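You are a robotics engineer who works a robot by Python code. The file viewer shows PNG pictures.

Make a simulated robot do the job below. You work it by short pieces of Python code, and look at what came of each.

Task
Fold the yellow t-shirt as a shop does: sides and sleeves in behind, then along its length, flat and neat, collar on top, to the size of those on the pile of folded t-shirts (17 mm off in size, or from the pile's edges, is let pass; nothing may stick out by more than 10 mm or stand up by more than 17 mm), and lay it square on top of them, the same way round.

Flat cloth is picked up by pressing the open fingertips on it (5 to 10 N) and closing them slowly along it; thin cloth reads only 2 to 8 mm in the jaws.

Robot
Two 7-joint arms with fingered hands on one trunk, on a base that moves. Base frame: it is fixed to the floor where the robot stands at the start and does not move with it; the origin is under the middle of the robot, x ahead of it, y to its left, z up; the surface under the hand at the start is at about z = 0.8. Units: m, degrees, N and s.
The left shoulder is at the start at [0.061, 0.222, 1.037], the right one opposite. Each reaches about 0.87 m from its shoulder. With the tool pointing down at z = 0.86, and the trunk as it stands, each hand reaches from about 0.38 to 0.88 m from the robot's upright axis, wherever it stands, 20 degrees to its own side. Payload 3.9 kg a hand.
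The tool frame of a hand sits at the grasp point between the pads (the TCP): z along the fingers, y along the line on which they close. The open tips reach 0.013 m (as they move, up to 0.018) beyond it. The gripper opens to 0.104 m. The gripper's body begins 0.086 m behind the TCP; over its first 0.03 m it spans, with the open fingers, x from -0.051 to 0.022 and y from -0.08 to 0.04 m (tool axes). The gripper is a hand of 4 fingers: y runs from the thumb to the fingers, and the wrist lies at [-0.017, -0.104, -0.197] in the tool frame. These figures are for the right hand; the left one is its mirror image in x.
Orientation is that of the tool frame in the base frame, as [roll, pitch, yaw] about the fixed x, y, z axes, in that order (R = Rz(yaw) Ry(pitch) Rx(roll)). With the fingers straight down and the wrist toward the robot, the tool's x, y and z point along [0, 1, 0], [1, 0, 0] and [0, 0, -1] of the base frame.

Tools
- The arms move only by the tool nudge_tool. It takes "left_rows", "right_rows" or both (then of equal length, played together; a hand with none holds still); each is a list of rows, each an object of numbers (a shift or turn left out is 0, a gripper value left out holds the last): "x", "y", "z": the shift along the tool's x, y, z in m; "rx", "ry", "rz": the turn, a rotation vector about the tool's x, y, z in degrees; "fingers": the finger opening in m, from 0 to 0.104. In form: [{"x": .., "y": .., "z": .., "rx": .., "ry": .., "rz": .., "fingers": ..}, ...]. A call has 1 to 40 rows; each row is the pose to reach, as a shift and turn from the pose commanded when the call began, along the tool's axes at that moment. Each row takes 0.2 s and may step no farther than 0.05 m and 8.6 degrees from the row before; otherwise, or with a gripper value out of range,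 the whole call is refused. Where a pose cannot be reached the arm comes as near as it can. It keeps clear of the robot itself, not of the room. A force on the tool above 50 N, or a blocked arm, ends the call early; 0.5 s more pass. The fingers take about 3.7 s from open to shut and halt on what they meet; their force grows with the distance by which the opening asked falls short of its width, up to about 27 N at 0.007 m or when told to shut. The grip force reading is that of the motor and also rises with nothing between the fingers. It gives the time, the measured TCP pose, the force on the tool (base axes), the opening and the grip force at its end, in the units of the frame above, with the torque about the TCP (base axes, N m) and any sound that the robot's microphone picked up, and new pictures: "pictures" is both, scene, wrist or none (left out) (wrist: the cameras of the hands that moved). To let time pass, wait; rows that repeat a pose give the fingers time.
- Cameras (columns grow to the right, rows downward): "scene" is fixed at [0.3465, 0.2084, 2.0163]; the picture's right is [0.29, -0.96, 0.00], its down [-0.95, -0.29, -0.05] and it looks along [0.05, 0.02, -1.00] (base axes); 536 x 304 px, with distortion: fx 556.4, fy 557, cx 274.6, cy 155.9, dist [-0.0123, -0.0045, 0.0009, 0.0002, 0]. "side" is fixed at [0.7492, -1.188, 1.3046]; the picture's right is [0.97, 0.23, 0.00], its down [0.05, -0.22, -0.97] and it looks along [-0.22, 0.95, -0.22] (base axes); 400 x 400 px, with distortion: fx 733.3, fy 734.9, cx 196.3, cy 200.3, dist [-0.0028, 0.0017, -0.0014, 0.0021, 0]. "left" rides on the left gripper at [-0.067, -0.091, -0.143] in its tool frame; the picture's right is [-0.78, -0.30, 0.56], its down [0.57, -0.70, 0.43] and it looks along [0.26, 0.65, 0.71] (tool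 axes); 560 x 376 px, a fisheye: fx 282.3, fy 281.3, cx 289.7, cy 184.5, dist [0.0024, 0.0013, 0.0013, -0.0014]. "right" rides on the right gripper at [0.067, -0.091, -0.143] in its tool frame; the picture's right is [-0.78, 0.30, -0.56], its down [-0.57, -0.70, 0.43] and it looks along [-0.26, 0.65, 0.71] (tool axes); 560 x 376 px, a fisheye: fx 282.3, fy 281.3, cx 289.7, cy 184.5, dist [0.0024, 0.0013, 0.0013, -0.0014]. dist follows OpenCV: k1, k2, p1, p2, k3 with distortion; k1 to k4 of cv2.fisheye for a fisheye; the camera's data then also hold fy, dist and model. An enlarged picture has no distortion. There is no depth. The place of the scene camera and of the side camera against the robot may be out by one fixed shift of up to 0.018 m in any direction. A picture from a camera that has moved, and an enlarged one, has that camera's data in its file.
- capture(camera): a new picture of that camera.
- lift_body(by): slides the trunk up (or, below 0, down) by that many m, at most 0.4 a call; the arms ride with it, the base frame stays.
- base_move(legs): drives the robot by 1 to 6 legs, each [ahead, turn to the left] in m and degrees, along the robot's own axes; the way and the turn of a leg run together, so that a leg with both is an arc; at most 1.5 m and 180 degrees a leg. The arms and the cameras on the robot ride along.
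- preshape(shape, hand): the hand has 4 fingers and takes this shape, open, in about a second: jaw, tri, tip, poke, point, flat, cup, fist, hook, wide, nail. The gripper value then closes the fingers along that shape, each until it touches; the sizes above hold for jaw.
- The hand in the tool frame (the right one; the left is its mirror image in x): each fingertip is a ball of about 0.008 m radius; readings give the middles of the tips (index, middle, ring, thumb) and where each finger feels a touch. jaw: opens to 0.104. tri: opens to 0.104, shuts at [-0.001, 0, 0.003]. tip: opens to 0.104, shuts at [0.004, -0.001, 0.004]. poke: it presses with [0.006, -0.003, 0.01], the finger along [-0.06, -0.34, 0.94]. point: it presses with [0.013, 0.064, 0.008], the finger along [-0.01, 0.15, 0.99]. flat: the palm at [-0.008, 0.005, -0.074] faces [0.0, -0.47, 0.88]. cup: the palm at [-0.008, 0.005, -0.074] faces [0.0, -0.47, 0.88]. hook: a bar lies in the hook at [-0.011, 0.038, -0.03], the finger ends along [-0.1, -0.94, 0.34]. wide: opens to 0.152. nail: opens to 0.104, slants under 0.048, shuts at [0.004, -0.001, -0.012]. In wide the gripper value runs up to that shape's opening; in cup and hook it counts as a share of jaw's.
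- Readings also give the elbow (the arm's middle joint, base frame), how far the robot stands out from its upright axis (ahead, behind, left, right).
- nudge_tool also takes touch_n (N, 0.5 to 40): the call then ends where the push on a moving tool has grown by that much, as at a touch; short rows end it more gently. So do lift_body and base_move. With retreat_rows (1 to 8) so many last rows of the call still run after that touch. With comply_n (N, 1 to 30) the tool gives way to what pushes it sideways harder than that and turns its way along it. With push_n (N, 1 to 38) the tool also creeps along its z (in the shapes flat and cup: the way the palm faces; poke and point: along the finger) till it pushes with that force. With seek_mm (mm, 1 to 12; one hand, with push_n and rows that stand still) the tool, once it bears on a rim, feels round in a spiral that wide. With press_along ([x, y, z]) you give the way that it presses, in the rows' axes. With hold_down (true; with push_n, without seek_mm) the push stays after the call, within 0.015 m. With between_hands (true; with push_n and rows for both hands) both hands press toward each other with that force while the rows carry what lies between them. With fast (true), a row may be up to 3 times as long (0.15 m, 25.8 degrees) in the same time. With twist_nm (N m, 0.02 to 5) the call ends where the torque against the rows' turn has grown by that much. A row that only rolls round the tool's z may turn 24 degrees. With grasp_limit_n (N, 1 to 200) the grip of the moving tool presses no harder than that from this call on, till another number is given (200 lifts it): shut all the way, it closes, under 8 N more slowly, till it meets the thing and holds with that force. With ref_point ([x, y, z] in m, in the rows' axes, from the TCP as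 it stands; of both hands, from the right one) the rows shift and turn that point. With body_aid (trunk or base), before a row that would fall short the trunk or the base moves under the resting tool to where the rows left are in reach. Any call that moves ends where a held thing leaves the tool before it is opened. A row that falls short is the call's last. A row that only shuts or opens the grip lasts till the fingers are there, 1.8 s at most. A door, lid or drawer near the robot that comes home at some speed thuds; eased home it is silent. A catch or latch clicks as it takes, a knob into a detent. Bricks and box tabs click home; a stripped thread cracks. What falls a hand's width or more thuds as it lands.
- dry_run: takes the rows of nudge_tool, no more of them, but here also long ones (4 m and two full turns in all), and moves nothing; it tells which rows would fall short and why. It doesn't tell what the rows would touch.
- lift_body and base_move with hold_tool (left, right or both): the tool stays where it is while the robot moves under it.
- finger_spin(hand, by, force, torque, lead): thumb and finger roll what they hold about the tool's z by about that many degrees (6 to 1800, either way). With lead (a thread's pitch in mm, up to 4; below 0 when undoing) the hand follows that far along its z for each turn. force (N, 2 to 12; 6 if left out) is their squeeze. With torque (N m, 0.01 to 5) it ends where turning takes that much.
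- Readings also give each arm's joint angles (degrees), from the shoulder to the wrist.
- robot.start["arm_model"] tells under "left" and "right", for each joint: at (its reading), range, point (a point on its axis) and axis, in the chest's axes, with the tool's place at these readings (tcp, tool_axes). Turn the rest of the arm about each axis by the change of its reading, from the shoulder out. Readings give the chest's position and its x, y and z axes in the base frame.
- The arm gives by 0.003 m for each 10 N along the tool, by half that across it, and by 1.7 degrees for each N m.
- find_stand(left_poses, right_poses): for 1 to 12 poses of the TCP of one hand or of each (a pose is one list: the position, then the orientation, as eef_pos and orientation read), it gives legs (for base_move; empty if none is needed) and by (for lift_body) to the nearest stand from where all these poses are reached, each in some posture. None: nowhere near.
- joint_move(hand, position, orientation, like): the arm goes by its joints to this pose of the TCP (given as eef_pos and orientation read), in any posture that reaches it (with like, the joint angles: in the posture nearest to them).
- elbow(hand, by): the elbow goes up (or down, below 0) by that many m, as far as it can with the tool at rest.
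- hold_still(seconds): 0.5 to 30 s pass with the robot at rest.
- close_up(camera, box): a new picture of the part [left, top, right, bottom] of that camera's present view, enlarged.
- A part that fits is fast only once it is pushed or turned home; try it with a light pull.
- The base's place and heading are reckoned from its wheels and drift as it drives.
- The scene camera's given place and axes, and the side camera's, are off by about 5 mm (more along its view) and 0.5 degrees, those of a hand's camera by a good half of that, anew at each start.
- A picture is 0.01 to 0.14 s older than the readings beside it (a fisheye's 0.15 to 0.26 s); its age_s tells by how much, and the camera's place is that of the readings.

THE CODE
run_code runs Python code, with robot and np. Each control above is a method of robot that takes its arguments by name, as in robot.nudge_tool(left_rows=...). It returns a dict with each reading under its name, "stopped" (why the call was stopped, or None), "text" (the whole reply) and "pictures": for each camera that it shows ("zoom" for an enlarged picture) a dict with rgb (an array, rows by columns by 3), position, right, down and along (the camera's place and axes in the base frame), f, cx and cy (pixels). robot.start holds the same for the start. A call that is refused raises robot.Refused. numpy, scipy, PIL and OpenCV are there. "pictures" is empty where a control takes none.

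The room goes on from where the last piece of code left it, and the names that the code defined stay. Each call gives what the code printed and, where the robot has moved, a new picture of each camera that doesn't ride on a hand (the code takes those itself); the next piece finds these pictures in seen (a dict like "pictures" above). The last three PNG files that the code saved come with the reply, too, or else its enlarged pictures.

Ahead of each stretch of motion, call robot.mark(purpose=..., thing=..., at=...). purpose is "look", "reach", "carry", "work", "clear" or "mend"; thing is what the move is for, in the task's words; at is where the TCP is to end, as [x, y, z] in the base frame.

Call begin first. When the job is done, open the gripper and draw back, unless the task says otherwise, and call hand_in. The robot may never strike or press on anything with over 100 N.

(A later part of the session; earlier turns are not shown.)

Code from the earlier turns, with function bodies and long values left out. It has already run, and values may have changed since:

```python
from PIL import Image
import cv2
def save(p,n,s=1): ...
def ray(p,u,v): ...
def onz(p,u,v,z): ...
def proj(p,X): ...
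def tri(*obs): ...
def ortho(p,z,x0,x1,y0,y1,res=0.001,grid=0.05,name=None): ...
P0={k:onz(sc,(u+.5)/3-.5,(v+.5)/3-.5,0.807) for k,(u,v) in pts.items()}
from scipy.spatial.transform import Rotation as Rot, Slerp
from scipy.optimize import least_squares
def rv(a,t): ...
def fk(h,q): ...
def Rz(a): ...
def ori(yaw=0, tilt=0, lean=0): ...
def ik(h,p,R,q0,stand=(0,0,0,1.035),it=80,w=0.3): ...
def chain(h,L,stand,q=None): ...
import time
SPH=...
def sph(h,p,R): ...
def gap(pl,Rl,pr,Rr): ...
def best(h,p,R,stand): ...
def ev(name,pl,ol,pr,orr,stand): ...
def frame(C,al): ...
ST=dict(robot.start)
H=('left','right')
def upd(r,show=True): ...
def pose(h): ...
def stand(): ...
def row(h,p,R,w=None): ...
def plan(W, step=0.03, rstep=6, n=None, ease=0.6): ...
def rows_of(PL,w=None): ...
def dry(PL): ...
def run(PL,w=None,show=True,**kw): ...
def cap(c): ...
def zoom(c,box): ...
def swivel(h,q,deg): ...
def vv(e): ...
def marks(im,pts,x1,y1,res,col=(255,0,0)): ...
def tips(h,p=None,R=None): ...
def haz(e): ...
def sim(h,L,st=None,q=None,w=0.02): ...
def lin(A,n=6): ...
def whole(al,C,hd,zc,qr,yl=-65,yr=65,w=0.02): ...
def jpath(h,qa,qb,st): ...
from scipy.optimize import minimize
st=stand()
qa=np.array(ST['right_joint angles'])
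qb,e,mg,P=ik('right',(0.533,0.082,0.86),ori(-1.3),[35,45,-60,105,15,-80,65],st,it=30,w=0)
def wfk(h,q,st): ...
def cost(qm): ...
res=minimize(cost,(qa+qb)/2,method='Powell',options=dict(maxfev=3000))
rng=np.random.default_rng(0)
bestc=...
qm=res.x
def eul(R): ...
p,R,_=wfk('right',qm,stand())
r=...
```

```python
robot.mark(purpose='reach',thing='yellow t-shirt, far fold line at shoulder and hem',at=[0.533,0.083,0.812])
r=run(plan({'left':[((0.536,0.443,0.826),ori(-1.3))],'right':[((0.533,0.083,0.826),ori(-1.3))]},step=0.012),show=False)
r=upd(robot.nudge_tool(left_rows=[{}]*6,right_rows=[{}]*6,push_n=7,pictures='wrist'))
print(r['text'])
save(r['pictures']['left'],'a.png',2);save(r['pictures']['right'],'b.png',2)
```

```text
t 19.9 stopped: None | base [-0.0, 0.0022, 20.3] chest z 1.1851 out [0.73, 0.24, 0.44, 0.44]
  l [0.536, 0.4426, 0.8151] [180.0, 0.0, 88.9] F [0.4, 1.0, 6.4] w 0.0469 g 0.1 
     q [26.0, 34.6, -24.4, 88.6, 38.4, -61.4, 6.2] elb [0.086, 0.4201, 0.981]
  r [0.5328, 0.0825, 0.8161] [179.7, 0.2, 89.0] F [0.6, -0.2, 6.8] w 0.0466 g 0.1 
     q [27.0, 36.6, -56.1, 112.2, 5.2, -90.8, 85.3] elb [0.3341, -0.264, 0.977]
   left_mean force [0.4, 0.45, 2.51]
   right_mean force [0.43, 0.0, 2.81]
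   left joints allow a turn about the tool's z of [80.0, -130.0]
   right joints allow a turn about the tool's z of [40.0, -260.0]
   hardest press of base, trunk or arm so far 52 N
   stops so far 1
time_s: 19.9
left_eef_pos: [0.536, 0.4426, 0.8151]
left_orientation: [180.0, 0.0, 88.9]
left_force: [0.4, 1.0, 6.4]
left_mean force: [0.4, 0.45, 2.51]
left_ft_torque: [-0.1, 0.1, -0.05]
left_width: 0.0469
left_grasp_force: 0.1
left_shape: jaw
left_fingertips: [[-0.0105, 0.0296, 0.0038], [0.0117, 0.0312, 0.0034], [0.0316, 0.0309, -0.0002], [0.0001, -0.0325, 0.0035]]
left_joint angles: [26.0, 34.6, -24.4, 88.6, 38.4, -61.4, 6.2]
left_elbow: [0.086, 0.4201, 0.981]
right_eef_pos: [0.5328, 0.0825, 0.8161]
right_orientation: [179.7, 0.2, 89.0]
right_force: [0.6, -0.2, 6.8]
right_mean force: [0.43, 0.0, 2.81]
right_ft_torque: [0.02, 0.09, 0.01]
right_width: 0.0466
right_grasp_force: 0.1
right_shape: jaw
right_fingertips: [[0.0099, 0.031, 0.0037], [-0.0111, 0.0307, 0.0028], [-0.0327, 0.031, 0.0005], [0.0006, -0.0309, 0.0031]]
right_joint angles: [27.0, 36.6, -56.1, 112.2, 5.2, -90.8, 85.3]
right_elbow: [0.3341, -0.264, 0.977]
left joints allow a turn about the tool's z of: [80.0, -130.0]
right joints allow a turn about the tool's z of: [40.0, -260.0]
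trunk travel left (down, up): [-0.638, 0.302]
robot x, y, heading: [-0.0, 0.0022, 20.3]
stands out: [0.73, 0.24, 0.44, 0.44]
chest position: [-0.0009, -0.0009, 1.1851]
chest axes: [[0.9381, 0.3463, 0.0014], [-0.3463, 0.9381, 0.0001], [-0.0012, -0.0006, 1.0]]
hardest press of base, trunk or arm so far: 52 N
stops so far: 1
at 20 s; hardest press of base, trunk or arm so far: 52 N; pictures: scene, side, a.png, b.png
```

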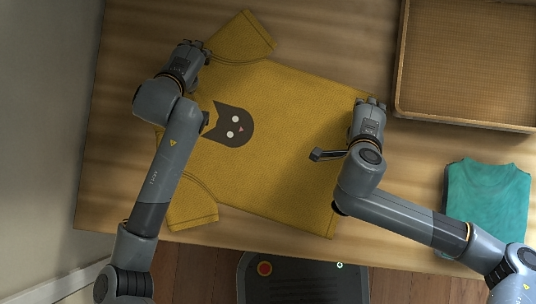

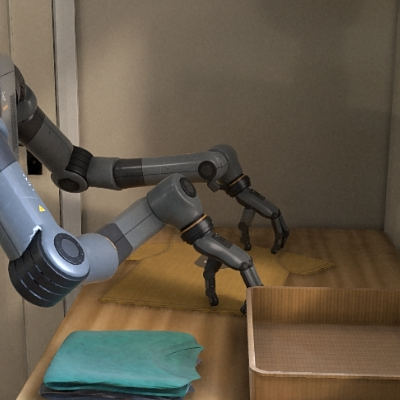

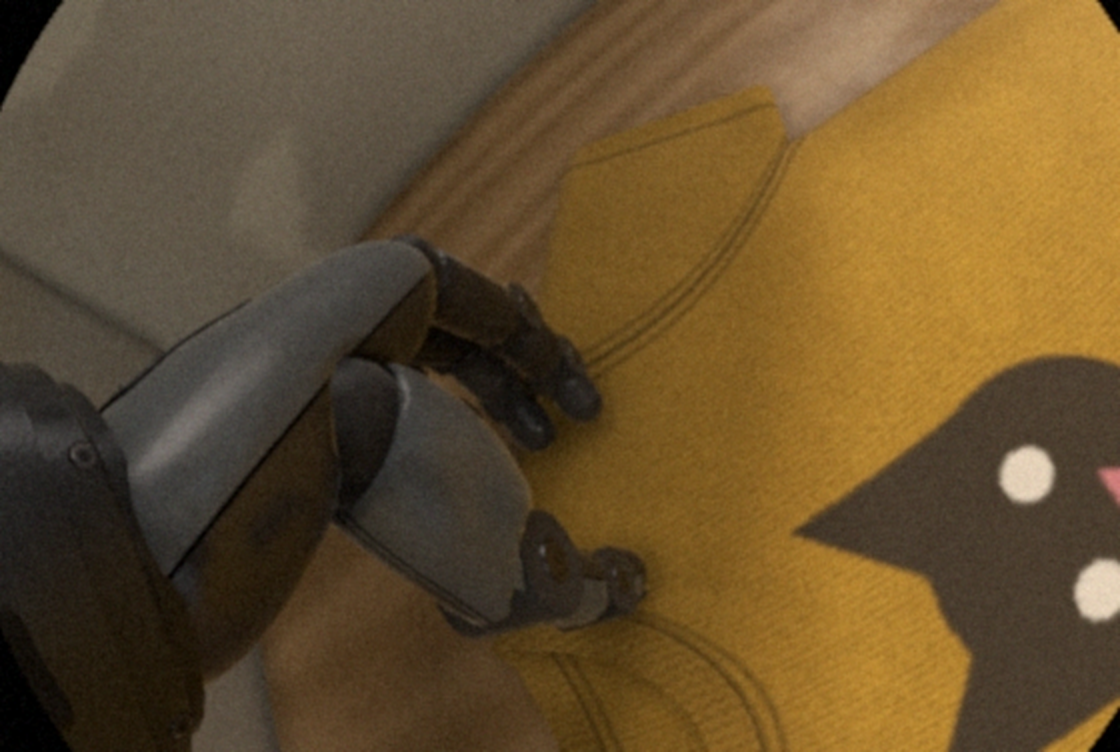

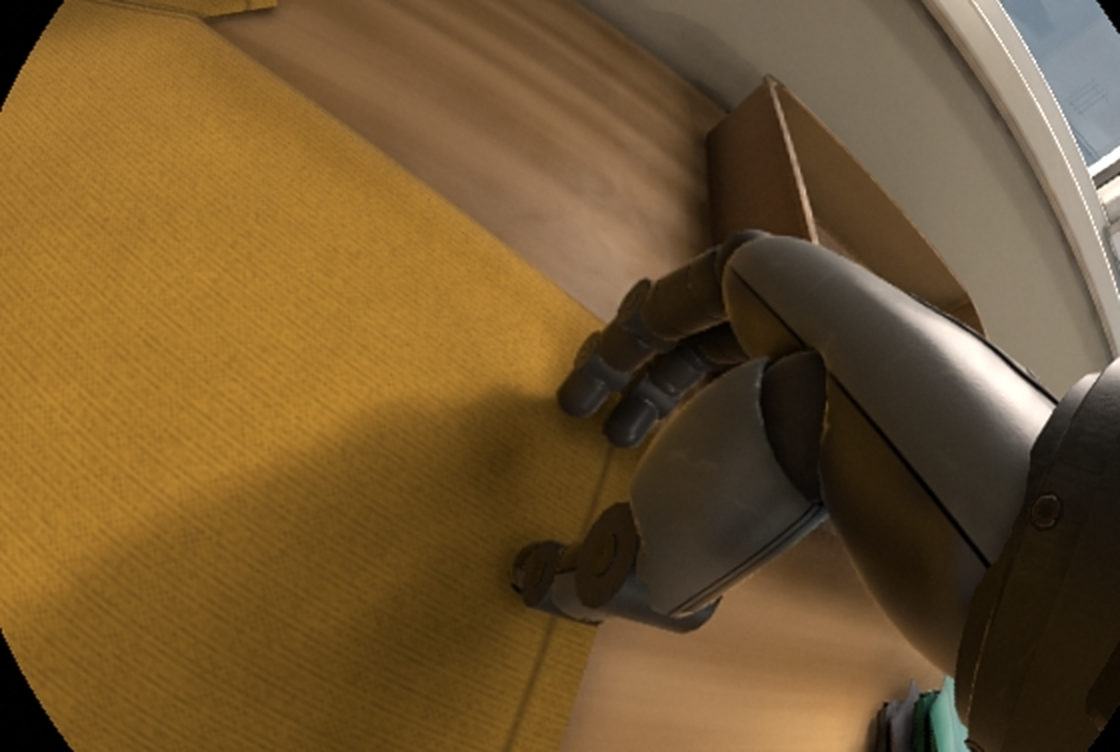

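```python
robot.mark(purpose='work',thing='yellow t-shirt, pinch up the far fold line',at=[0.533,0.083,0.815])
ws=list(np.linspace(0.042,0.0,11))+[0,0]
rr=[{'fingers':float(w)} for w in ws]
t0=time.time()
r=upd(robot.nudge_tool(left_rows=rr,right_rows=rr,push_n=7,pictures='wrist'))
print(time.time()-t0)
for h in H: print(ST[h+'_fingertips'])
def wz(h): return zoom(h,[220,150,380,330] if h=='left' else [200,150,360,330])
def both(name='a.png',s=1.2):
    im=np.hstack([wz('left')['rgb'],wz('right')['rgb']]); save({'rgb':im},name,s)
both()
save(zoom('side',[180,200,320,340]),'b.png',2)
```

```text
t 25.2 stopped: None | base [-0.0, 0.0022, 20.3] chest z 1.1851 out [0.71, 0.24, 0.44, 0.44]
  l [0.5362, 0.4421, 0.8148] [179.7, 0.1, 88.9] F [-0.3, -0.5, 7.4] w 0.0066 g 26.9 
     q [25.9, 34.6, -24.3, 88.6, 38.4, -61.0, 6.2] elb [0.085, 0.42, 0.98]
  r [0.5331, 0.0823, 0.8158] [179.4, 0.1, 89.0] F [1.4, 0.1, 8.4] w 0.0053 g 27.3 
     q [26.9, 36.6, -56.2, 112.1, 4.8, -90.6, 85.3] elb [0.334, -0.2648, 0.9761]
   left_mean force [0.8, -0.08, 6.8]
   right_mean force [0.86, 0.31, 6.88]
   left joints allow a turn about the tool's z of [80.0, -130.0]
   right joints allow a turn about the tool's z of [40.0, -260.0]
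   hardest press of base, trunk or arm so far 52 N
   stops so far 1
108.9239764213562
[[-0.008, 0.0108, 0.0037], [0.0111, 0.0122, 0.0034], [0.0299, 0.0071, -0.0003], [-0.0007, -0.0049, 0.0008]]
[[0.0076, 0.0106, 0.0043], [-0.011, 0.0106, 0.0031], [-0.0296, 0.0065, 0.0], [0.0007, -0.0035, 0.0005]]
at 25 s; hardest press of base, trunk or arm so far: 52 N; pictures: scene, side, a.png, b.png
```

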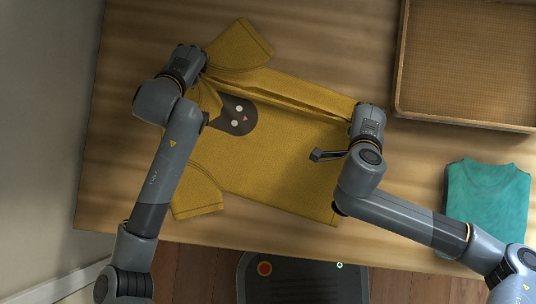

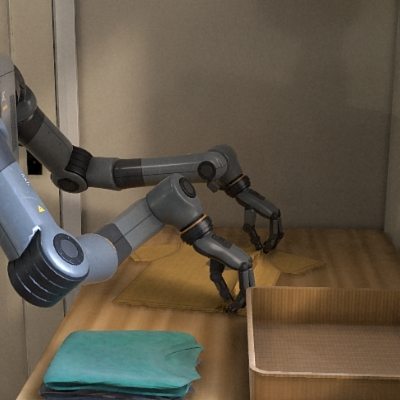

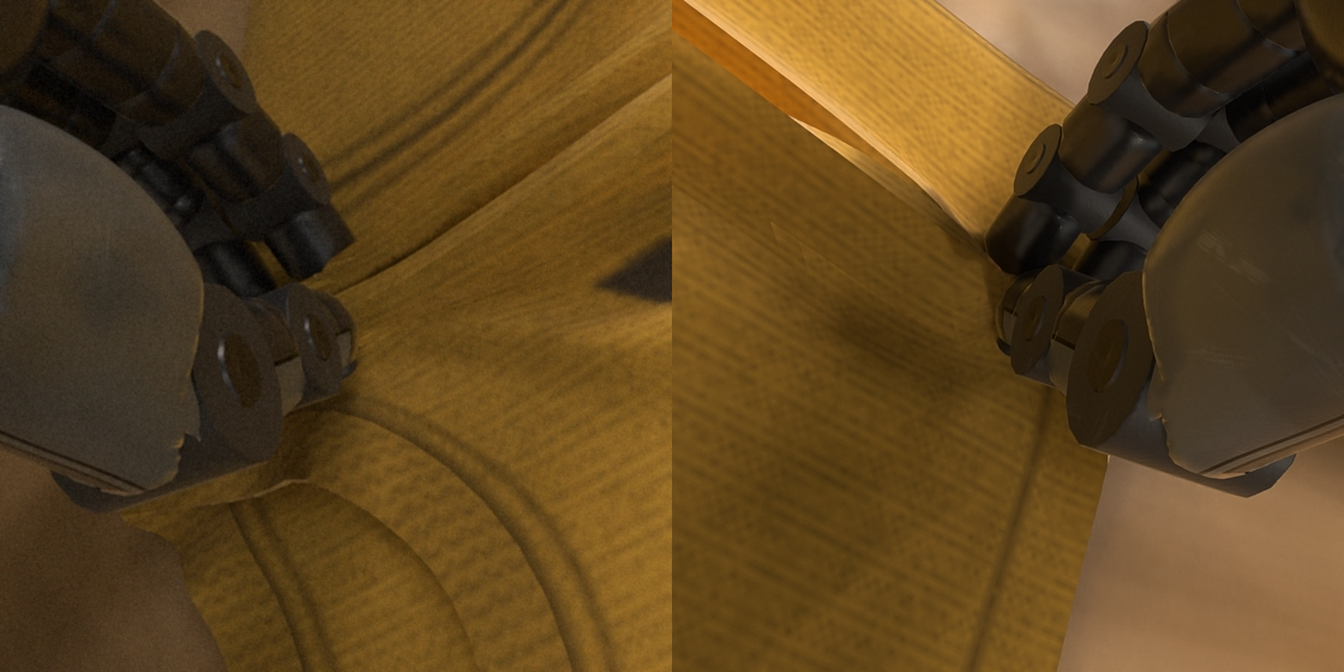

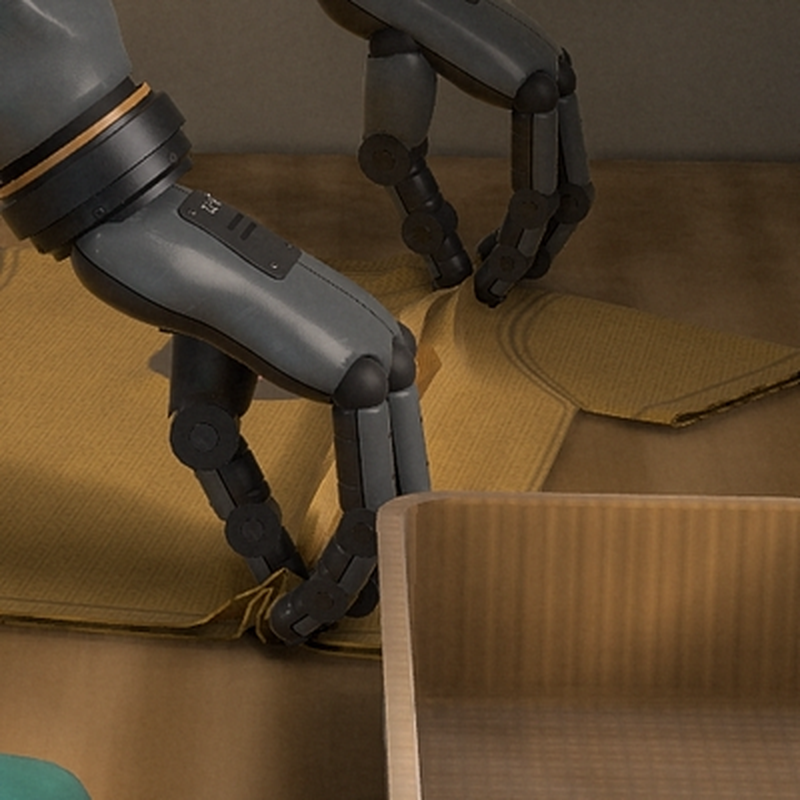

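```python
AL=20;C=(0.485,0.295);F=frame(C,AL)
pl,_=pose('left');pr,_=pose('right'); mid0=(pl+pr)/2; D=np.linalg.norm(pl-pr); a0=np.degrees(np.arctan2(-(pl-pr)[0],(pl-pr)[1])); print(D,a0)
def pair(m,al,tilt,d=None,dy=-0.8):
    d=D if d is None else d
    a=Rz(al)@[0,1,0]; m=np.array(m)
    return (m+a*d/2,ori(al+dy,tilt)),(m-a*d/2,ori(al+dy,tilt))
def pplan(L,**k):
    P=[pair(*x) for x in L]; return plan({'left':[p[0] for p in P],'right':[p[1] for p in P]},**k)
top=F(0.225,-0.013,1.185)
PL=pplan([(mid0+[0.003,0.002,0.07],a0+1,0),(mid0+[0.03,0.02,0.2],a0+7,10),(top+[-0.06,-0.02,-0.05],AL-4,25),(top,AL,32)],step=0.027)
print(len(PL['left']),top,[np.linalg.norm(a[0]-b[0]).round(4) for a,b in zip(PL['left'],PL['right'])][::3])
dry(PL)
for h in H: print(sim(h,PL[h])[1])
robot.mark(purpose='work',thing='yellow t-shirt, lift it by the fold line to turn it face down',at=[float(x) for x in PL['right'][-1][0]])
r=run(PL)
save(zoom('side',[130,0,400,300]),'a.png',2.5)
```

```text
0.35981474400029806 -0.493642361403703
21 [0.7009 0.3597 1.185 ] [np.float64(0.3598), np.float64(0.3598), np.float64(0.3596), np.float64(0.3599), np.float64(0.3597), np.float64(0.3599), np.float64(0.3599)]
every row is in reach
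left fingertips at the last pose, as now bent (base frame): [[0.655, 0.525, 1.181], [0.649, 0.543, 1.183], [0.637, 0.559, 1.183], [0.638, 0.526, 1.176]]
right fingertips at the last pose, as now bent (base frame): [[0.774, 0.203, 1.18], [0.779, 0.185, 1.18], [0.78, 0.165, 1.181], [0.763, 0.191, 1.176]]
gap 0.1715590207974547
l err  0 mg 39 zmin 0.98 haz 0.104 v 0.43 q[ 52  39 -15  87  25 -63  26]
r err  0 mg 13 zmin 0.98 q[ 69  36 -45  85  18 -68  57]
t 30.6 stopped: None | base [-0.0, 0.0022, 20.3] chest z 1.1854 out [0.82, 0.24, 0.43, 0.38]
  l [0.641, 0.5286, 1.1796] [148.2, -0.3, 109.1] F [0.2, 0.2, -1.4] w 0.0044 g 26.9 
     q [51.9, 37.9, -13.6, 86.4, 24.2, -62.9, 24.6] elb [0.176, 0.4431, 1.0818]
  r [0.7664, 0.1912, 1.1774] [148.5, 0.2, 108.9] F [0.0, 0.4, -0.6] w 0.0048 g 26.6 
     q [67.8, 33.6, -42.9, 83.0, 15.7, -68.0, 55.4] elb [0.4429, -0.1611, 1.133]
   left joints allow a turn about the tool's z of [80.0, -110.0]
   right joints allow a turn about the tool's z of [80.0, -100.0]
   hardest press of base, trunk or arm so far 52 N
   stops so far 1
at 31 s; hardest press of base, trunk or arm so far: 52 N; pictures: scene, side, a.png
```

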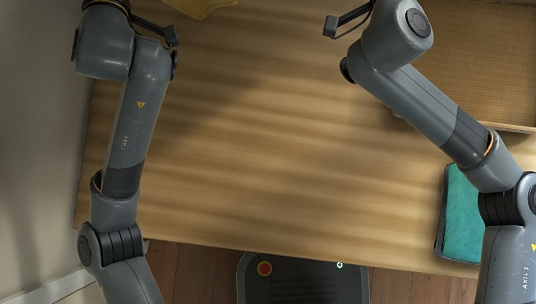

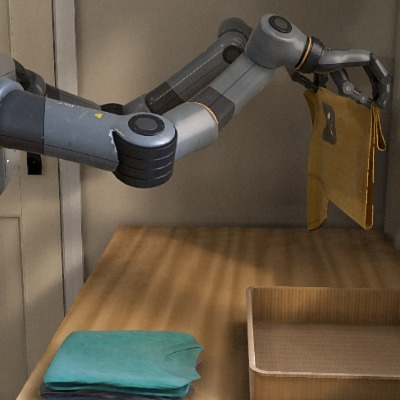

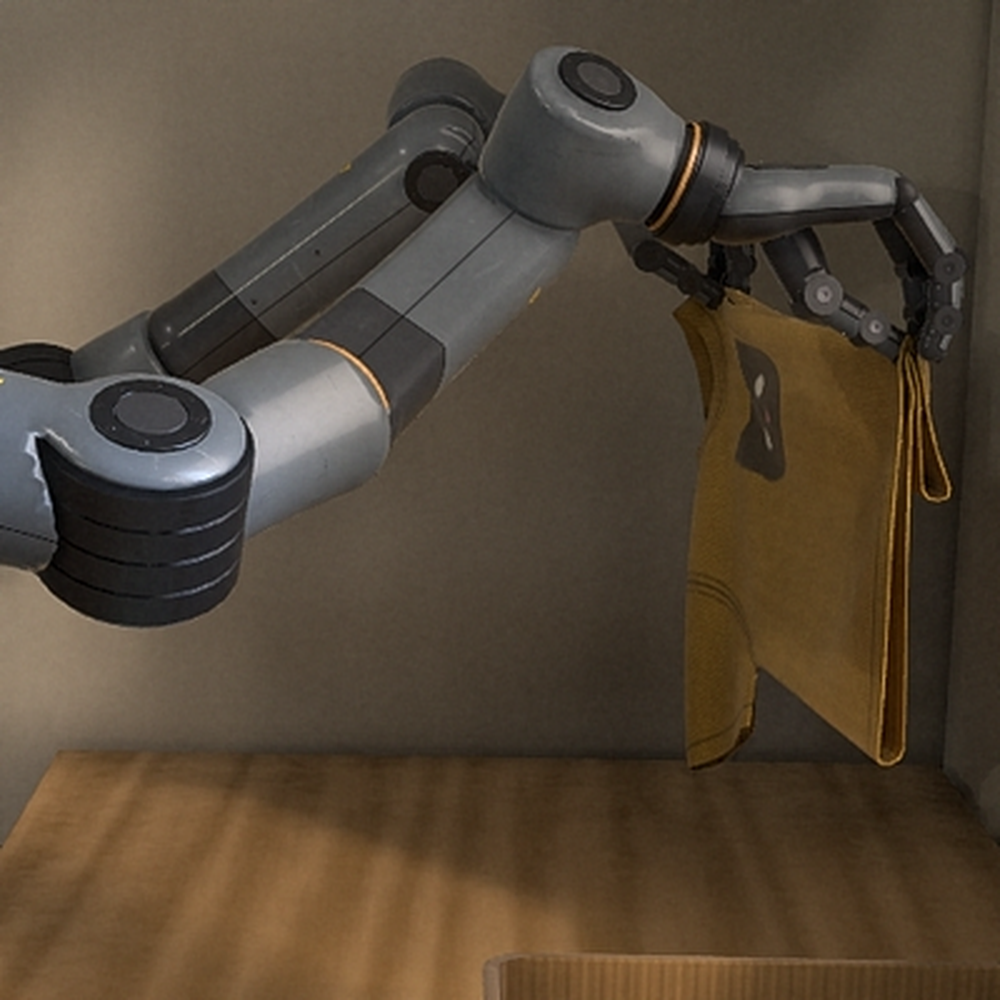

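```python
L=[(F(0.262,-0.013,1.17),AL,32),(F(0.262,-0.013,1.145),AL,32),(F(0.17,-0.013,1.062),AL,30),(F(0.045,-0.013,0.96),AL,27),(F(-0.04,-0.013,0.878),AL,25),(F(-0.082,-0.013,0.826),AL,25)]
PL=pplan(L,step=0.024)
print(len(PL['left'])); dry(PL)
for h in H: print(sim(h,PL[h],w=0.0)[1])
```

```text
27
every row is in reach
left fingertips at the last pose, as now bent (base frame): [[0.365, 0.42, 0.827], [0.359, 0.438, 0.827], [0.345, 0.453, 0.828], [0.348, 0.422, 0.823]]
right fingertips at the last pose, as now bent (base frame): [[0.481, 0.097, 0.827], [0.487, 0.079, 0.828], [0.487, 0.059, 0.828], [0.471, 0.086, 0.826]]
gap 0.17110304585048772
l err  0 mg 15 zmin 0.94 haz 0.086 v 0.42 q[-27  28 -14 127  -9 -35  33]
r err  0 mg 20 zmin 0.97 q[ 11  45 -65 121 -34 -70  87]
at 32 s; hardest press of base, trunk or arm so far: 52 N; pictures: scene, side
```

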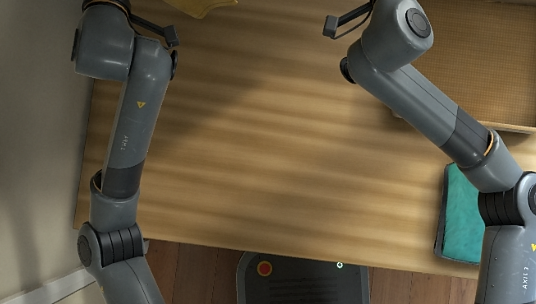

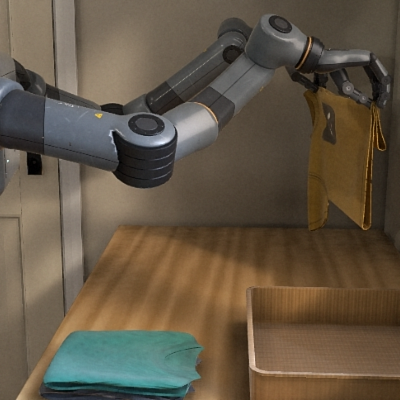

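```python
robot.mark(purpose='work',thing='yellow t-shirt, lay it face down with the first side folded in',at=[float(x) for x in PL['right'][-1][0]])
L1=L[:3]+[(F(0.108,-0.013,1.01),AL,28.5)]
r=run(pplan(L1,step=0.024))
save(zoom('side',[170,80,400,310]),'a.png',2.5)
print(haz(np.array(ST['left_elbow'])))
```

```text
t 35.3 stopped: None | base [-0.0, 0.0022, 20.3] chest z 1.1853 out [0.7, 0.24, 0.46, 0.44]
  l [0.5291, 0.4891, 1.0101] [151.6, 0.0, 109.1] F [0.0, 0.1, -1.1] w 0.0044 g 26.7 
     q [17.2, 37.1, -11.5, 113.1, 13.3, -58.4, 31.2] elb [0.0402, 0.427, 0.9719]
  r [0.6518, 0.1514, 1.0102] [151.5, -0.2, 109.2] F [0.1, 0.4, -0.7] w 0.0048 g 27.0 
     q [41.6, 40.1, -49.1, 109.8, -1.1, -72.0, 69.2] elb [0.391, -0.2459, 1.033]
   left joints allow a turn about the tool's z of [220.0, -190.0]
   right joints allow a turn about the tool's z of [100.0, -250.0]
   hardest press of base, trunk or arm so far 52 N
   stops so far 1
0.08682499317615869
at 35 s; hardest press of base, trunk or arm so far: 52 N; pictures: scene, side, a.png
```

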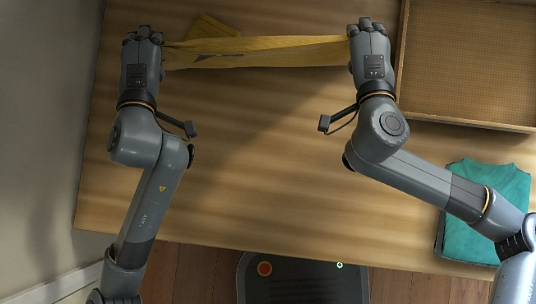

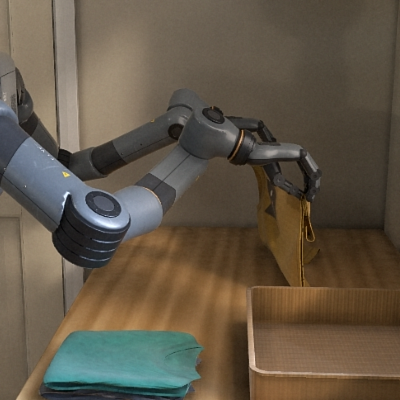

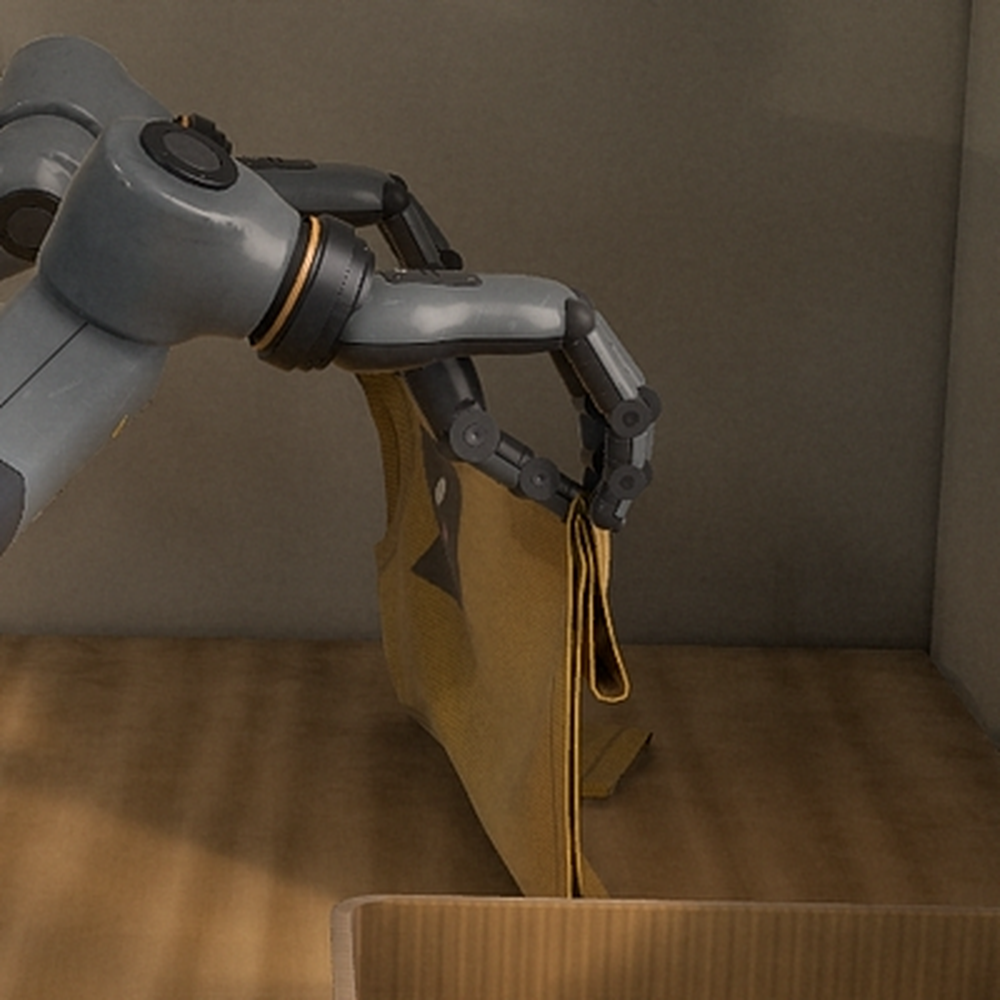

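```python
L2=[(F(0.035,-0.013,0.955),AL,27),(F(-0.045,-0.013,0.878),AL,25),(F(-0.084,-0.013,0.826),AL,25)]
r=run(pplan(L2,step=0.02))
save(zoom('side',[130,170,370,330]),'a.png',2.5)
Zs=zoom('scene',[90,0,400,200]); ortho(Zs,0.807,0.25,0.8,-0.05,0.62,res=0.0006,name='b.png')
print(haz(np.array(ST['left_elbow'])))
```

```text
t 40.7 stopped: None | base [-0.0, 0.0022, 20.3] chest z 1.1849 out [0.51, 0.24, 0.41, 0.48]
  l [0.3492, 0.4226, 0.825] [155.2, 0.0, 109.1] F [0.6, 0.1, -1.2] w 0.0044 g 26.8 
     q [-27.7, 27.0, -13.5, 126.9, -8.4, -34.8, 31.0] elb [-0.162, 0.3041, 0.9451]
  r [0.472, 0.0836, 0.8257] [155.1, 0.1, 109.1] F [0.4, 0.3, -0.2] w 0.0048 g 26.7 
     q [12.3, 45.6, -65.9, 121.7, -34.2, -71.3, 87.7] elb [0.2761, -0.3331, 0.9719]
   left joints allow a turn about the tool's z of [60.0, -30.0]
   right joints allow a turn about the tool's z of [90.0, -120.0]
   hardest press of base, trunk or arm so far 52 N
   stops so far 1
0.17130878203480987
at 41 s; hardest press of base, trunk or arm so far: 52 N; pictures: scene, side, a.png, b.png
```

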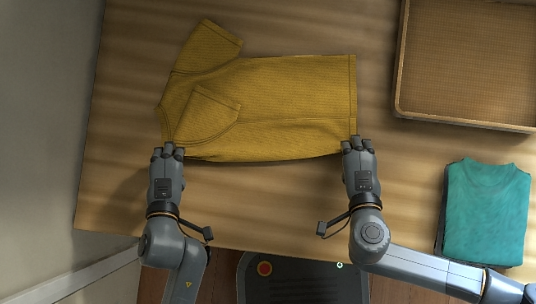

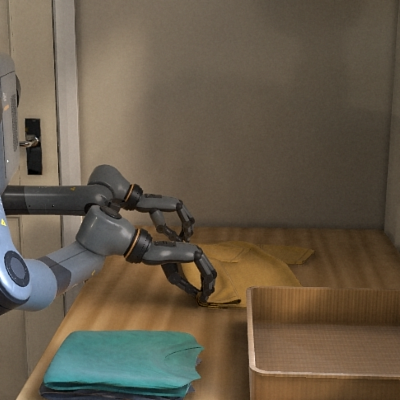

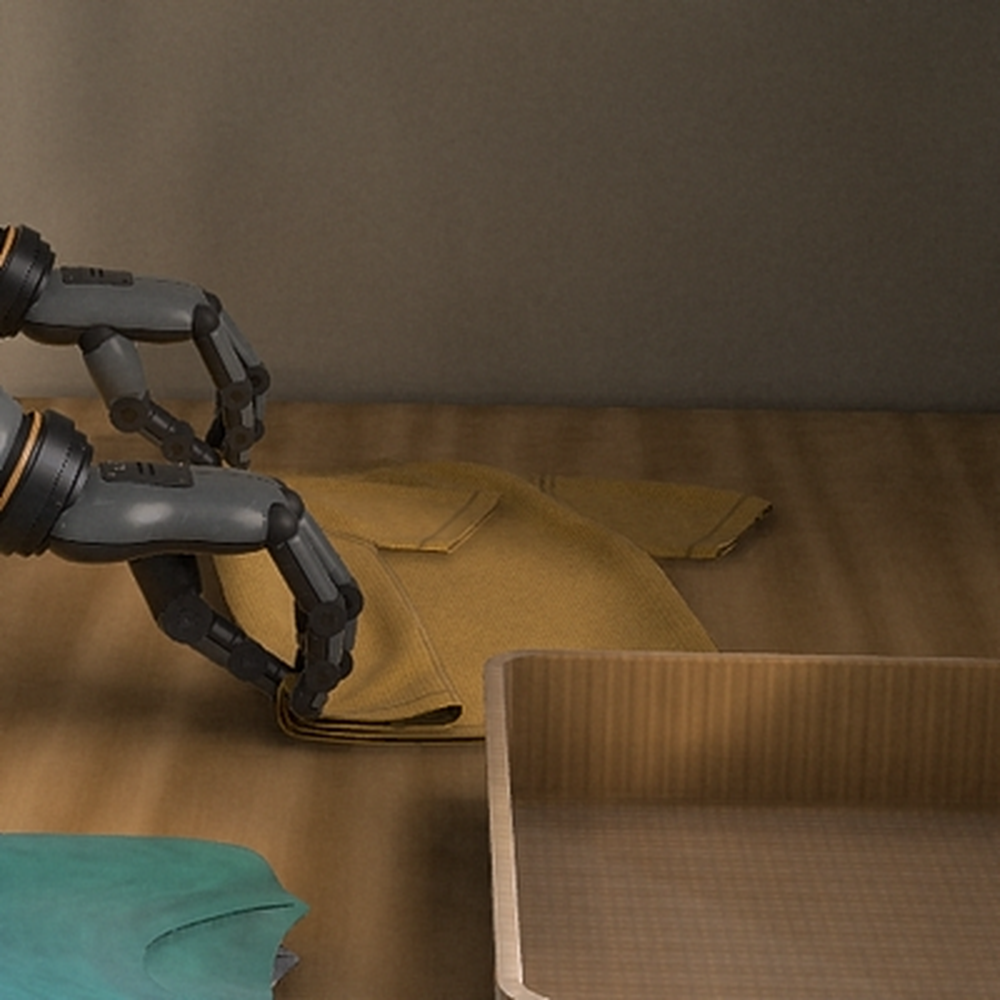

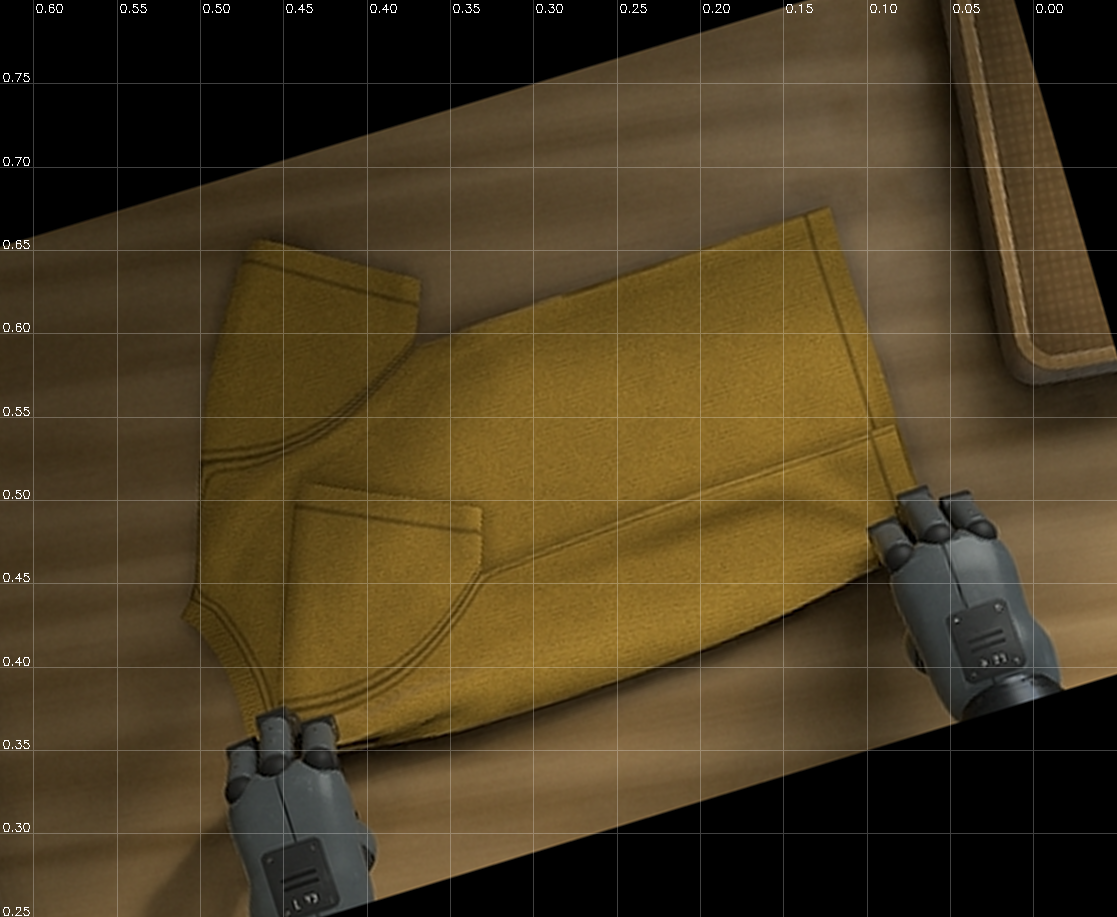

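```python
save(cap('left'),'a.png',2);save(cap('right'),'b.png',2)
save(zoom('side',[185,215,325,315]),'c.png',2.5)
```

```text
at 41 s; hardest press of base, trunk or arm so far: 52 N; pictures: a.png, b.png, c.png
```

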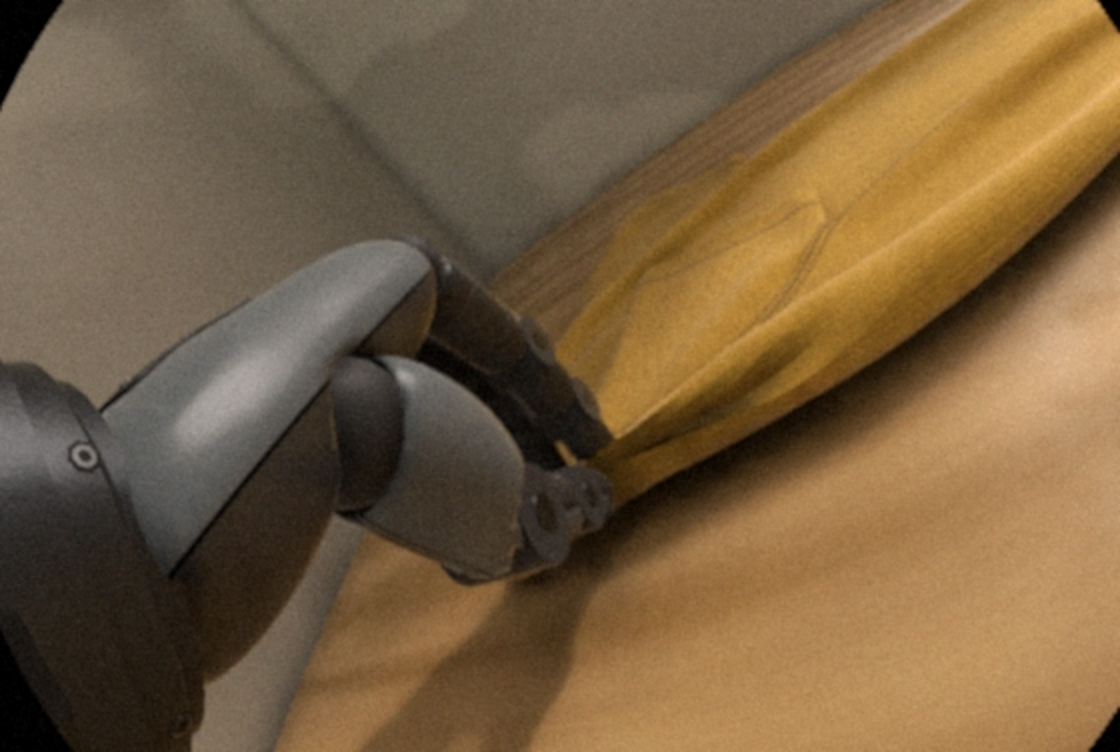

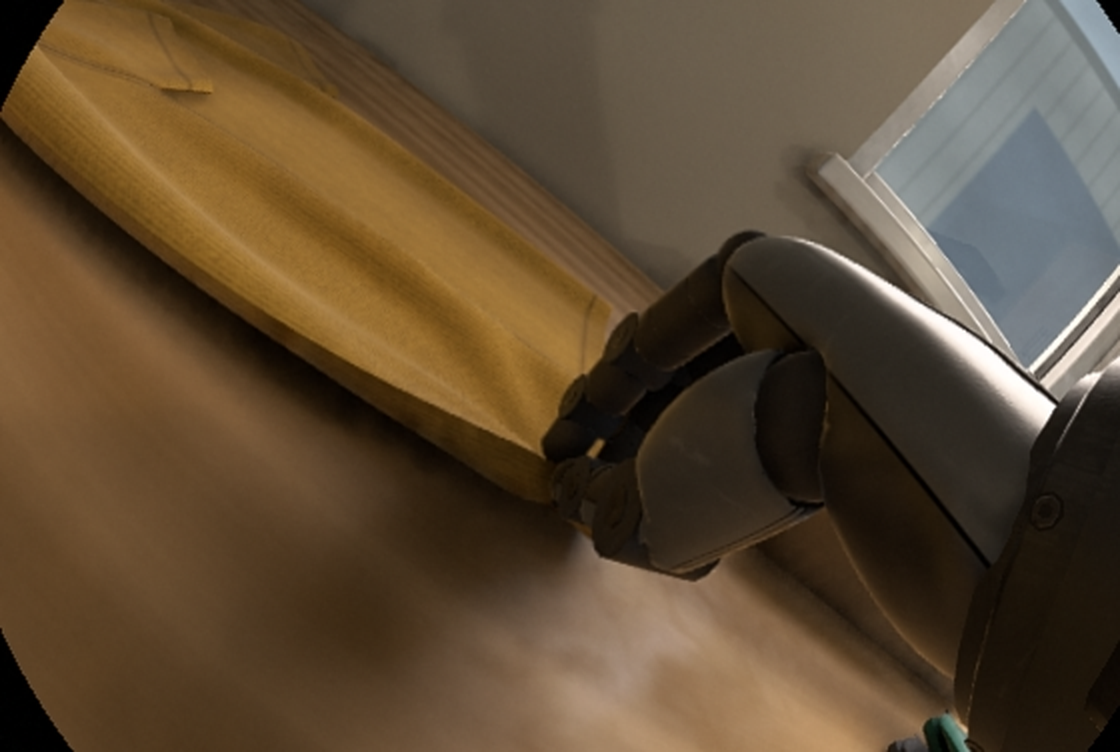

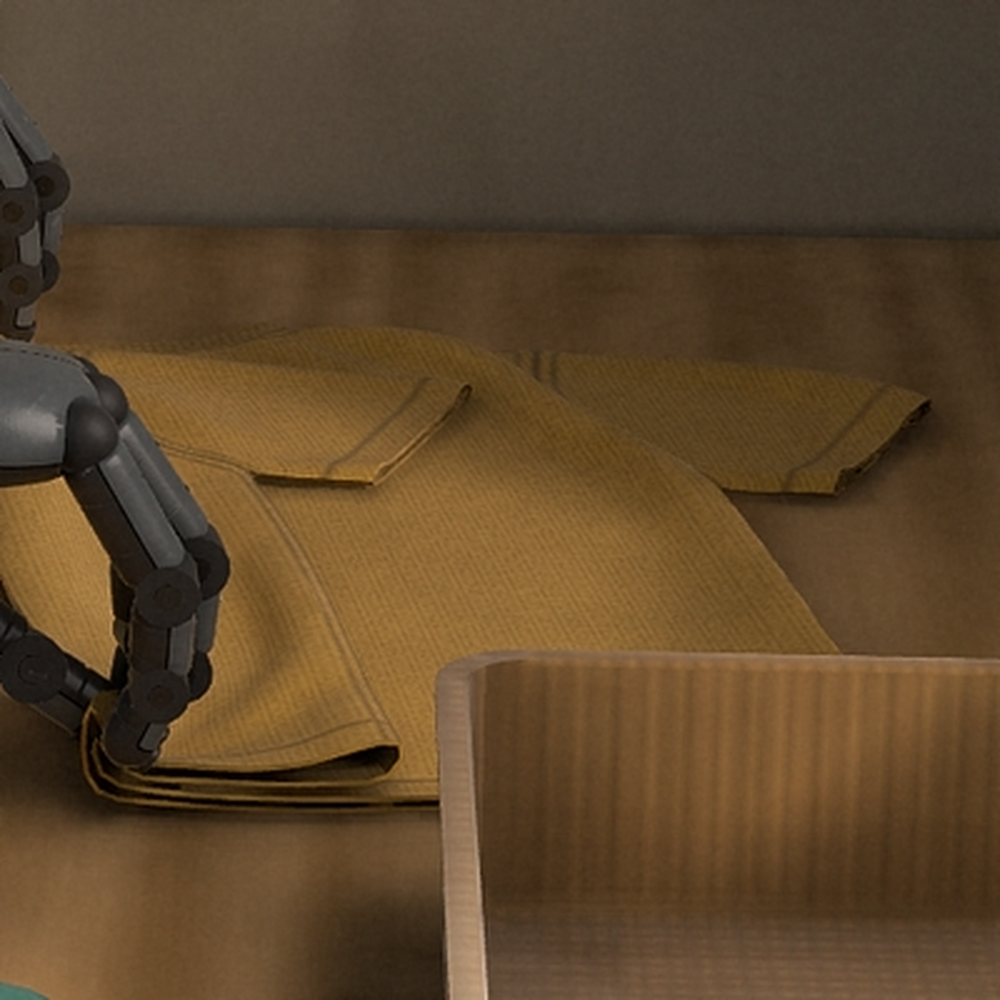

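```python
def loc(p):
    d=np.array(p)[:2]-np.array(C); return np.array([d@(Rz(AL)@[1,0,0])[:2],d@(Rz(AL)@[0,1,0])[:2]])
da={h:loc(pose(h)[0])[1] for h in H}; print(da,[loc(tips(h)[:2].mean(0)) for h in H],[tips(h)[:2].mean(0)[2] for h in H])
N=13
dnf=np.interp(np.arange(1,N+1),[0,2,6,N],[-0.0727,-0.075,-0.088,-0.128])
zf=np.interp(np.arange(1,N+1),[0,6,N],[0.8264,0.8235,0.822])
tl=np.interp(np.arange(1,N+1),[0,1,7,N],[25,25,8,4])
wcmd=np.interp(np.arange(1,N+1),[0,1,5,N],[0.005,0.012,0.032,0.032])
wact=np.interp(np.arange(1,N+1),[0,1,6,N],[0.005,0.007,0.032,0.032])
PL={h:[] for h in H}
for i in range(N):
    R=ori(AL-0.8,tl[i])
    for h in H: PL[h].append((F(dnf[i],da[h],zf[i])-R@[0,wact[i]/2+0.008,0.004],R))
for h in H: print(sim(h,PL[h],w=0.0)[1])
robot.mark(purpose='work',thing='yellow t-shirt, lay the first crease flat and let go',at=[float(x) for x in PL['right'][-1][0]])
r=run(PL,w=list(wcmd))
def fortho(p,z=0.807,n0=-0.2,n1=0.28,a0=-0.3,a1=0.3,res=0.0005,name=None,grid=0.02):
    ns=np.arange(n1,n0,-res); as_=np.arange(a1,a0,-res); Nn,Aa=np.meshgrid(ns,as_,indexing='ij')
    X=np.array([C[0],C[1],z])+Nn.reshape(-1,1)*(Rz(AL)@[1,0,0])+Aa.reshape(-1,1)*(Rz(AL)@[0,1,0])
    uv=proj(p,X).astype(np.float32)
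    im=cv2.remap(np.ascontiguousarray(p['rgb']),uv[:,0].reshape(Nn.shape),uv[:,1].reshape(Nn.shape),cv2.INTER_CUBIC)
    im=np.clip(im*1.3,0,255).astype(np.uint8); ov=im.copy(); T=[]
    for x in np.arange(np.ceil(n0/grid)*grid,n1,grid):
        k=int(round((n1-x)/res)); cv2.line(ov,(0,k),(im.shape[1],k),(255,255,255),1); T.append(('%d'%round(x*1000),(2,k-2)))
    for y in np.arange(np.ceil(a0/grid)*grid,a1,grid):
        k=int(round((a1-y)/res)); cv2.line(ov,(k,0),(k,im.shape[0]),(255,255,255),1); T.append(('%d'%round(y*1000),(k+2,12)))
    im=cv2.addWeighted(im,0.87,ov,0.13,0)
    for t,pp in T: cv2.putText(im,t,pp,0,0.35,(255,255,255),1)
    if name: Image.fromarray(im).save(name)
    return im
Zs=zoom('scene',[110,0,400,190]); fortho(Zs,0.809,name='a.png')
save(zoom('side',[165,205,325,325]),'b.png',2.5)
```

```text
{'left': np.float64(0.1663511138759077), 'right': np.float64(-0.19420475817090732)} [array([-0.0712,  0.1677]), array([-0.0737, -0.1958])] [np.float64(0.8267760676737118), np.float64(0.827063755454678)]
l err  0 mg  5 zmin 0.94 haz 0.116 v 0.38 q[-29  38 -13 139   8 -61  31]
r err  0 mg  9 zmin 0.97 q[ 11  47 -63 135 -11 -84  77]
t 44.1 stopped: None | base [-0.0, 0.0022, 20.3] chest z 1.1852 out [0.46, 0.24, 0.47, 0.48]
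  l [0.2849, 0.3991, 0.8251] [175.5, 0.1, 109.2] F [0.3, 0.1, -0.3] w 0.0317 g 0.0 
     q [-29.1, 39.0, -12.9, 138.8, 7.6, -60.1, 31.7] elb [-0.18, 0.353, 0.9781]
  r [0.4088, 0.0614, 0.8243] [175.6, -0.1, 109.6] F [0.5, 0.3, -0.3] w 0.0306 g 0.0 
     q [11.4, 46.5, -63.7, 134.4, -10.9, -83.8, 76.8] elb [0.274, -0.3381, 0.9749]
   left joints allow a turn about the tool's z of [250.0, -100.0]
   right joints allow a turn about the tool's z of [70.0, -330.0]
   hardest press of base, trunk or arm so far 52 N
   stops so far 1
at 44 s; hardest press of base, trunk or arm so far: 52 N; pictures: scene, side, a.png, b.png
```

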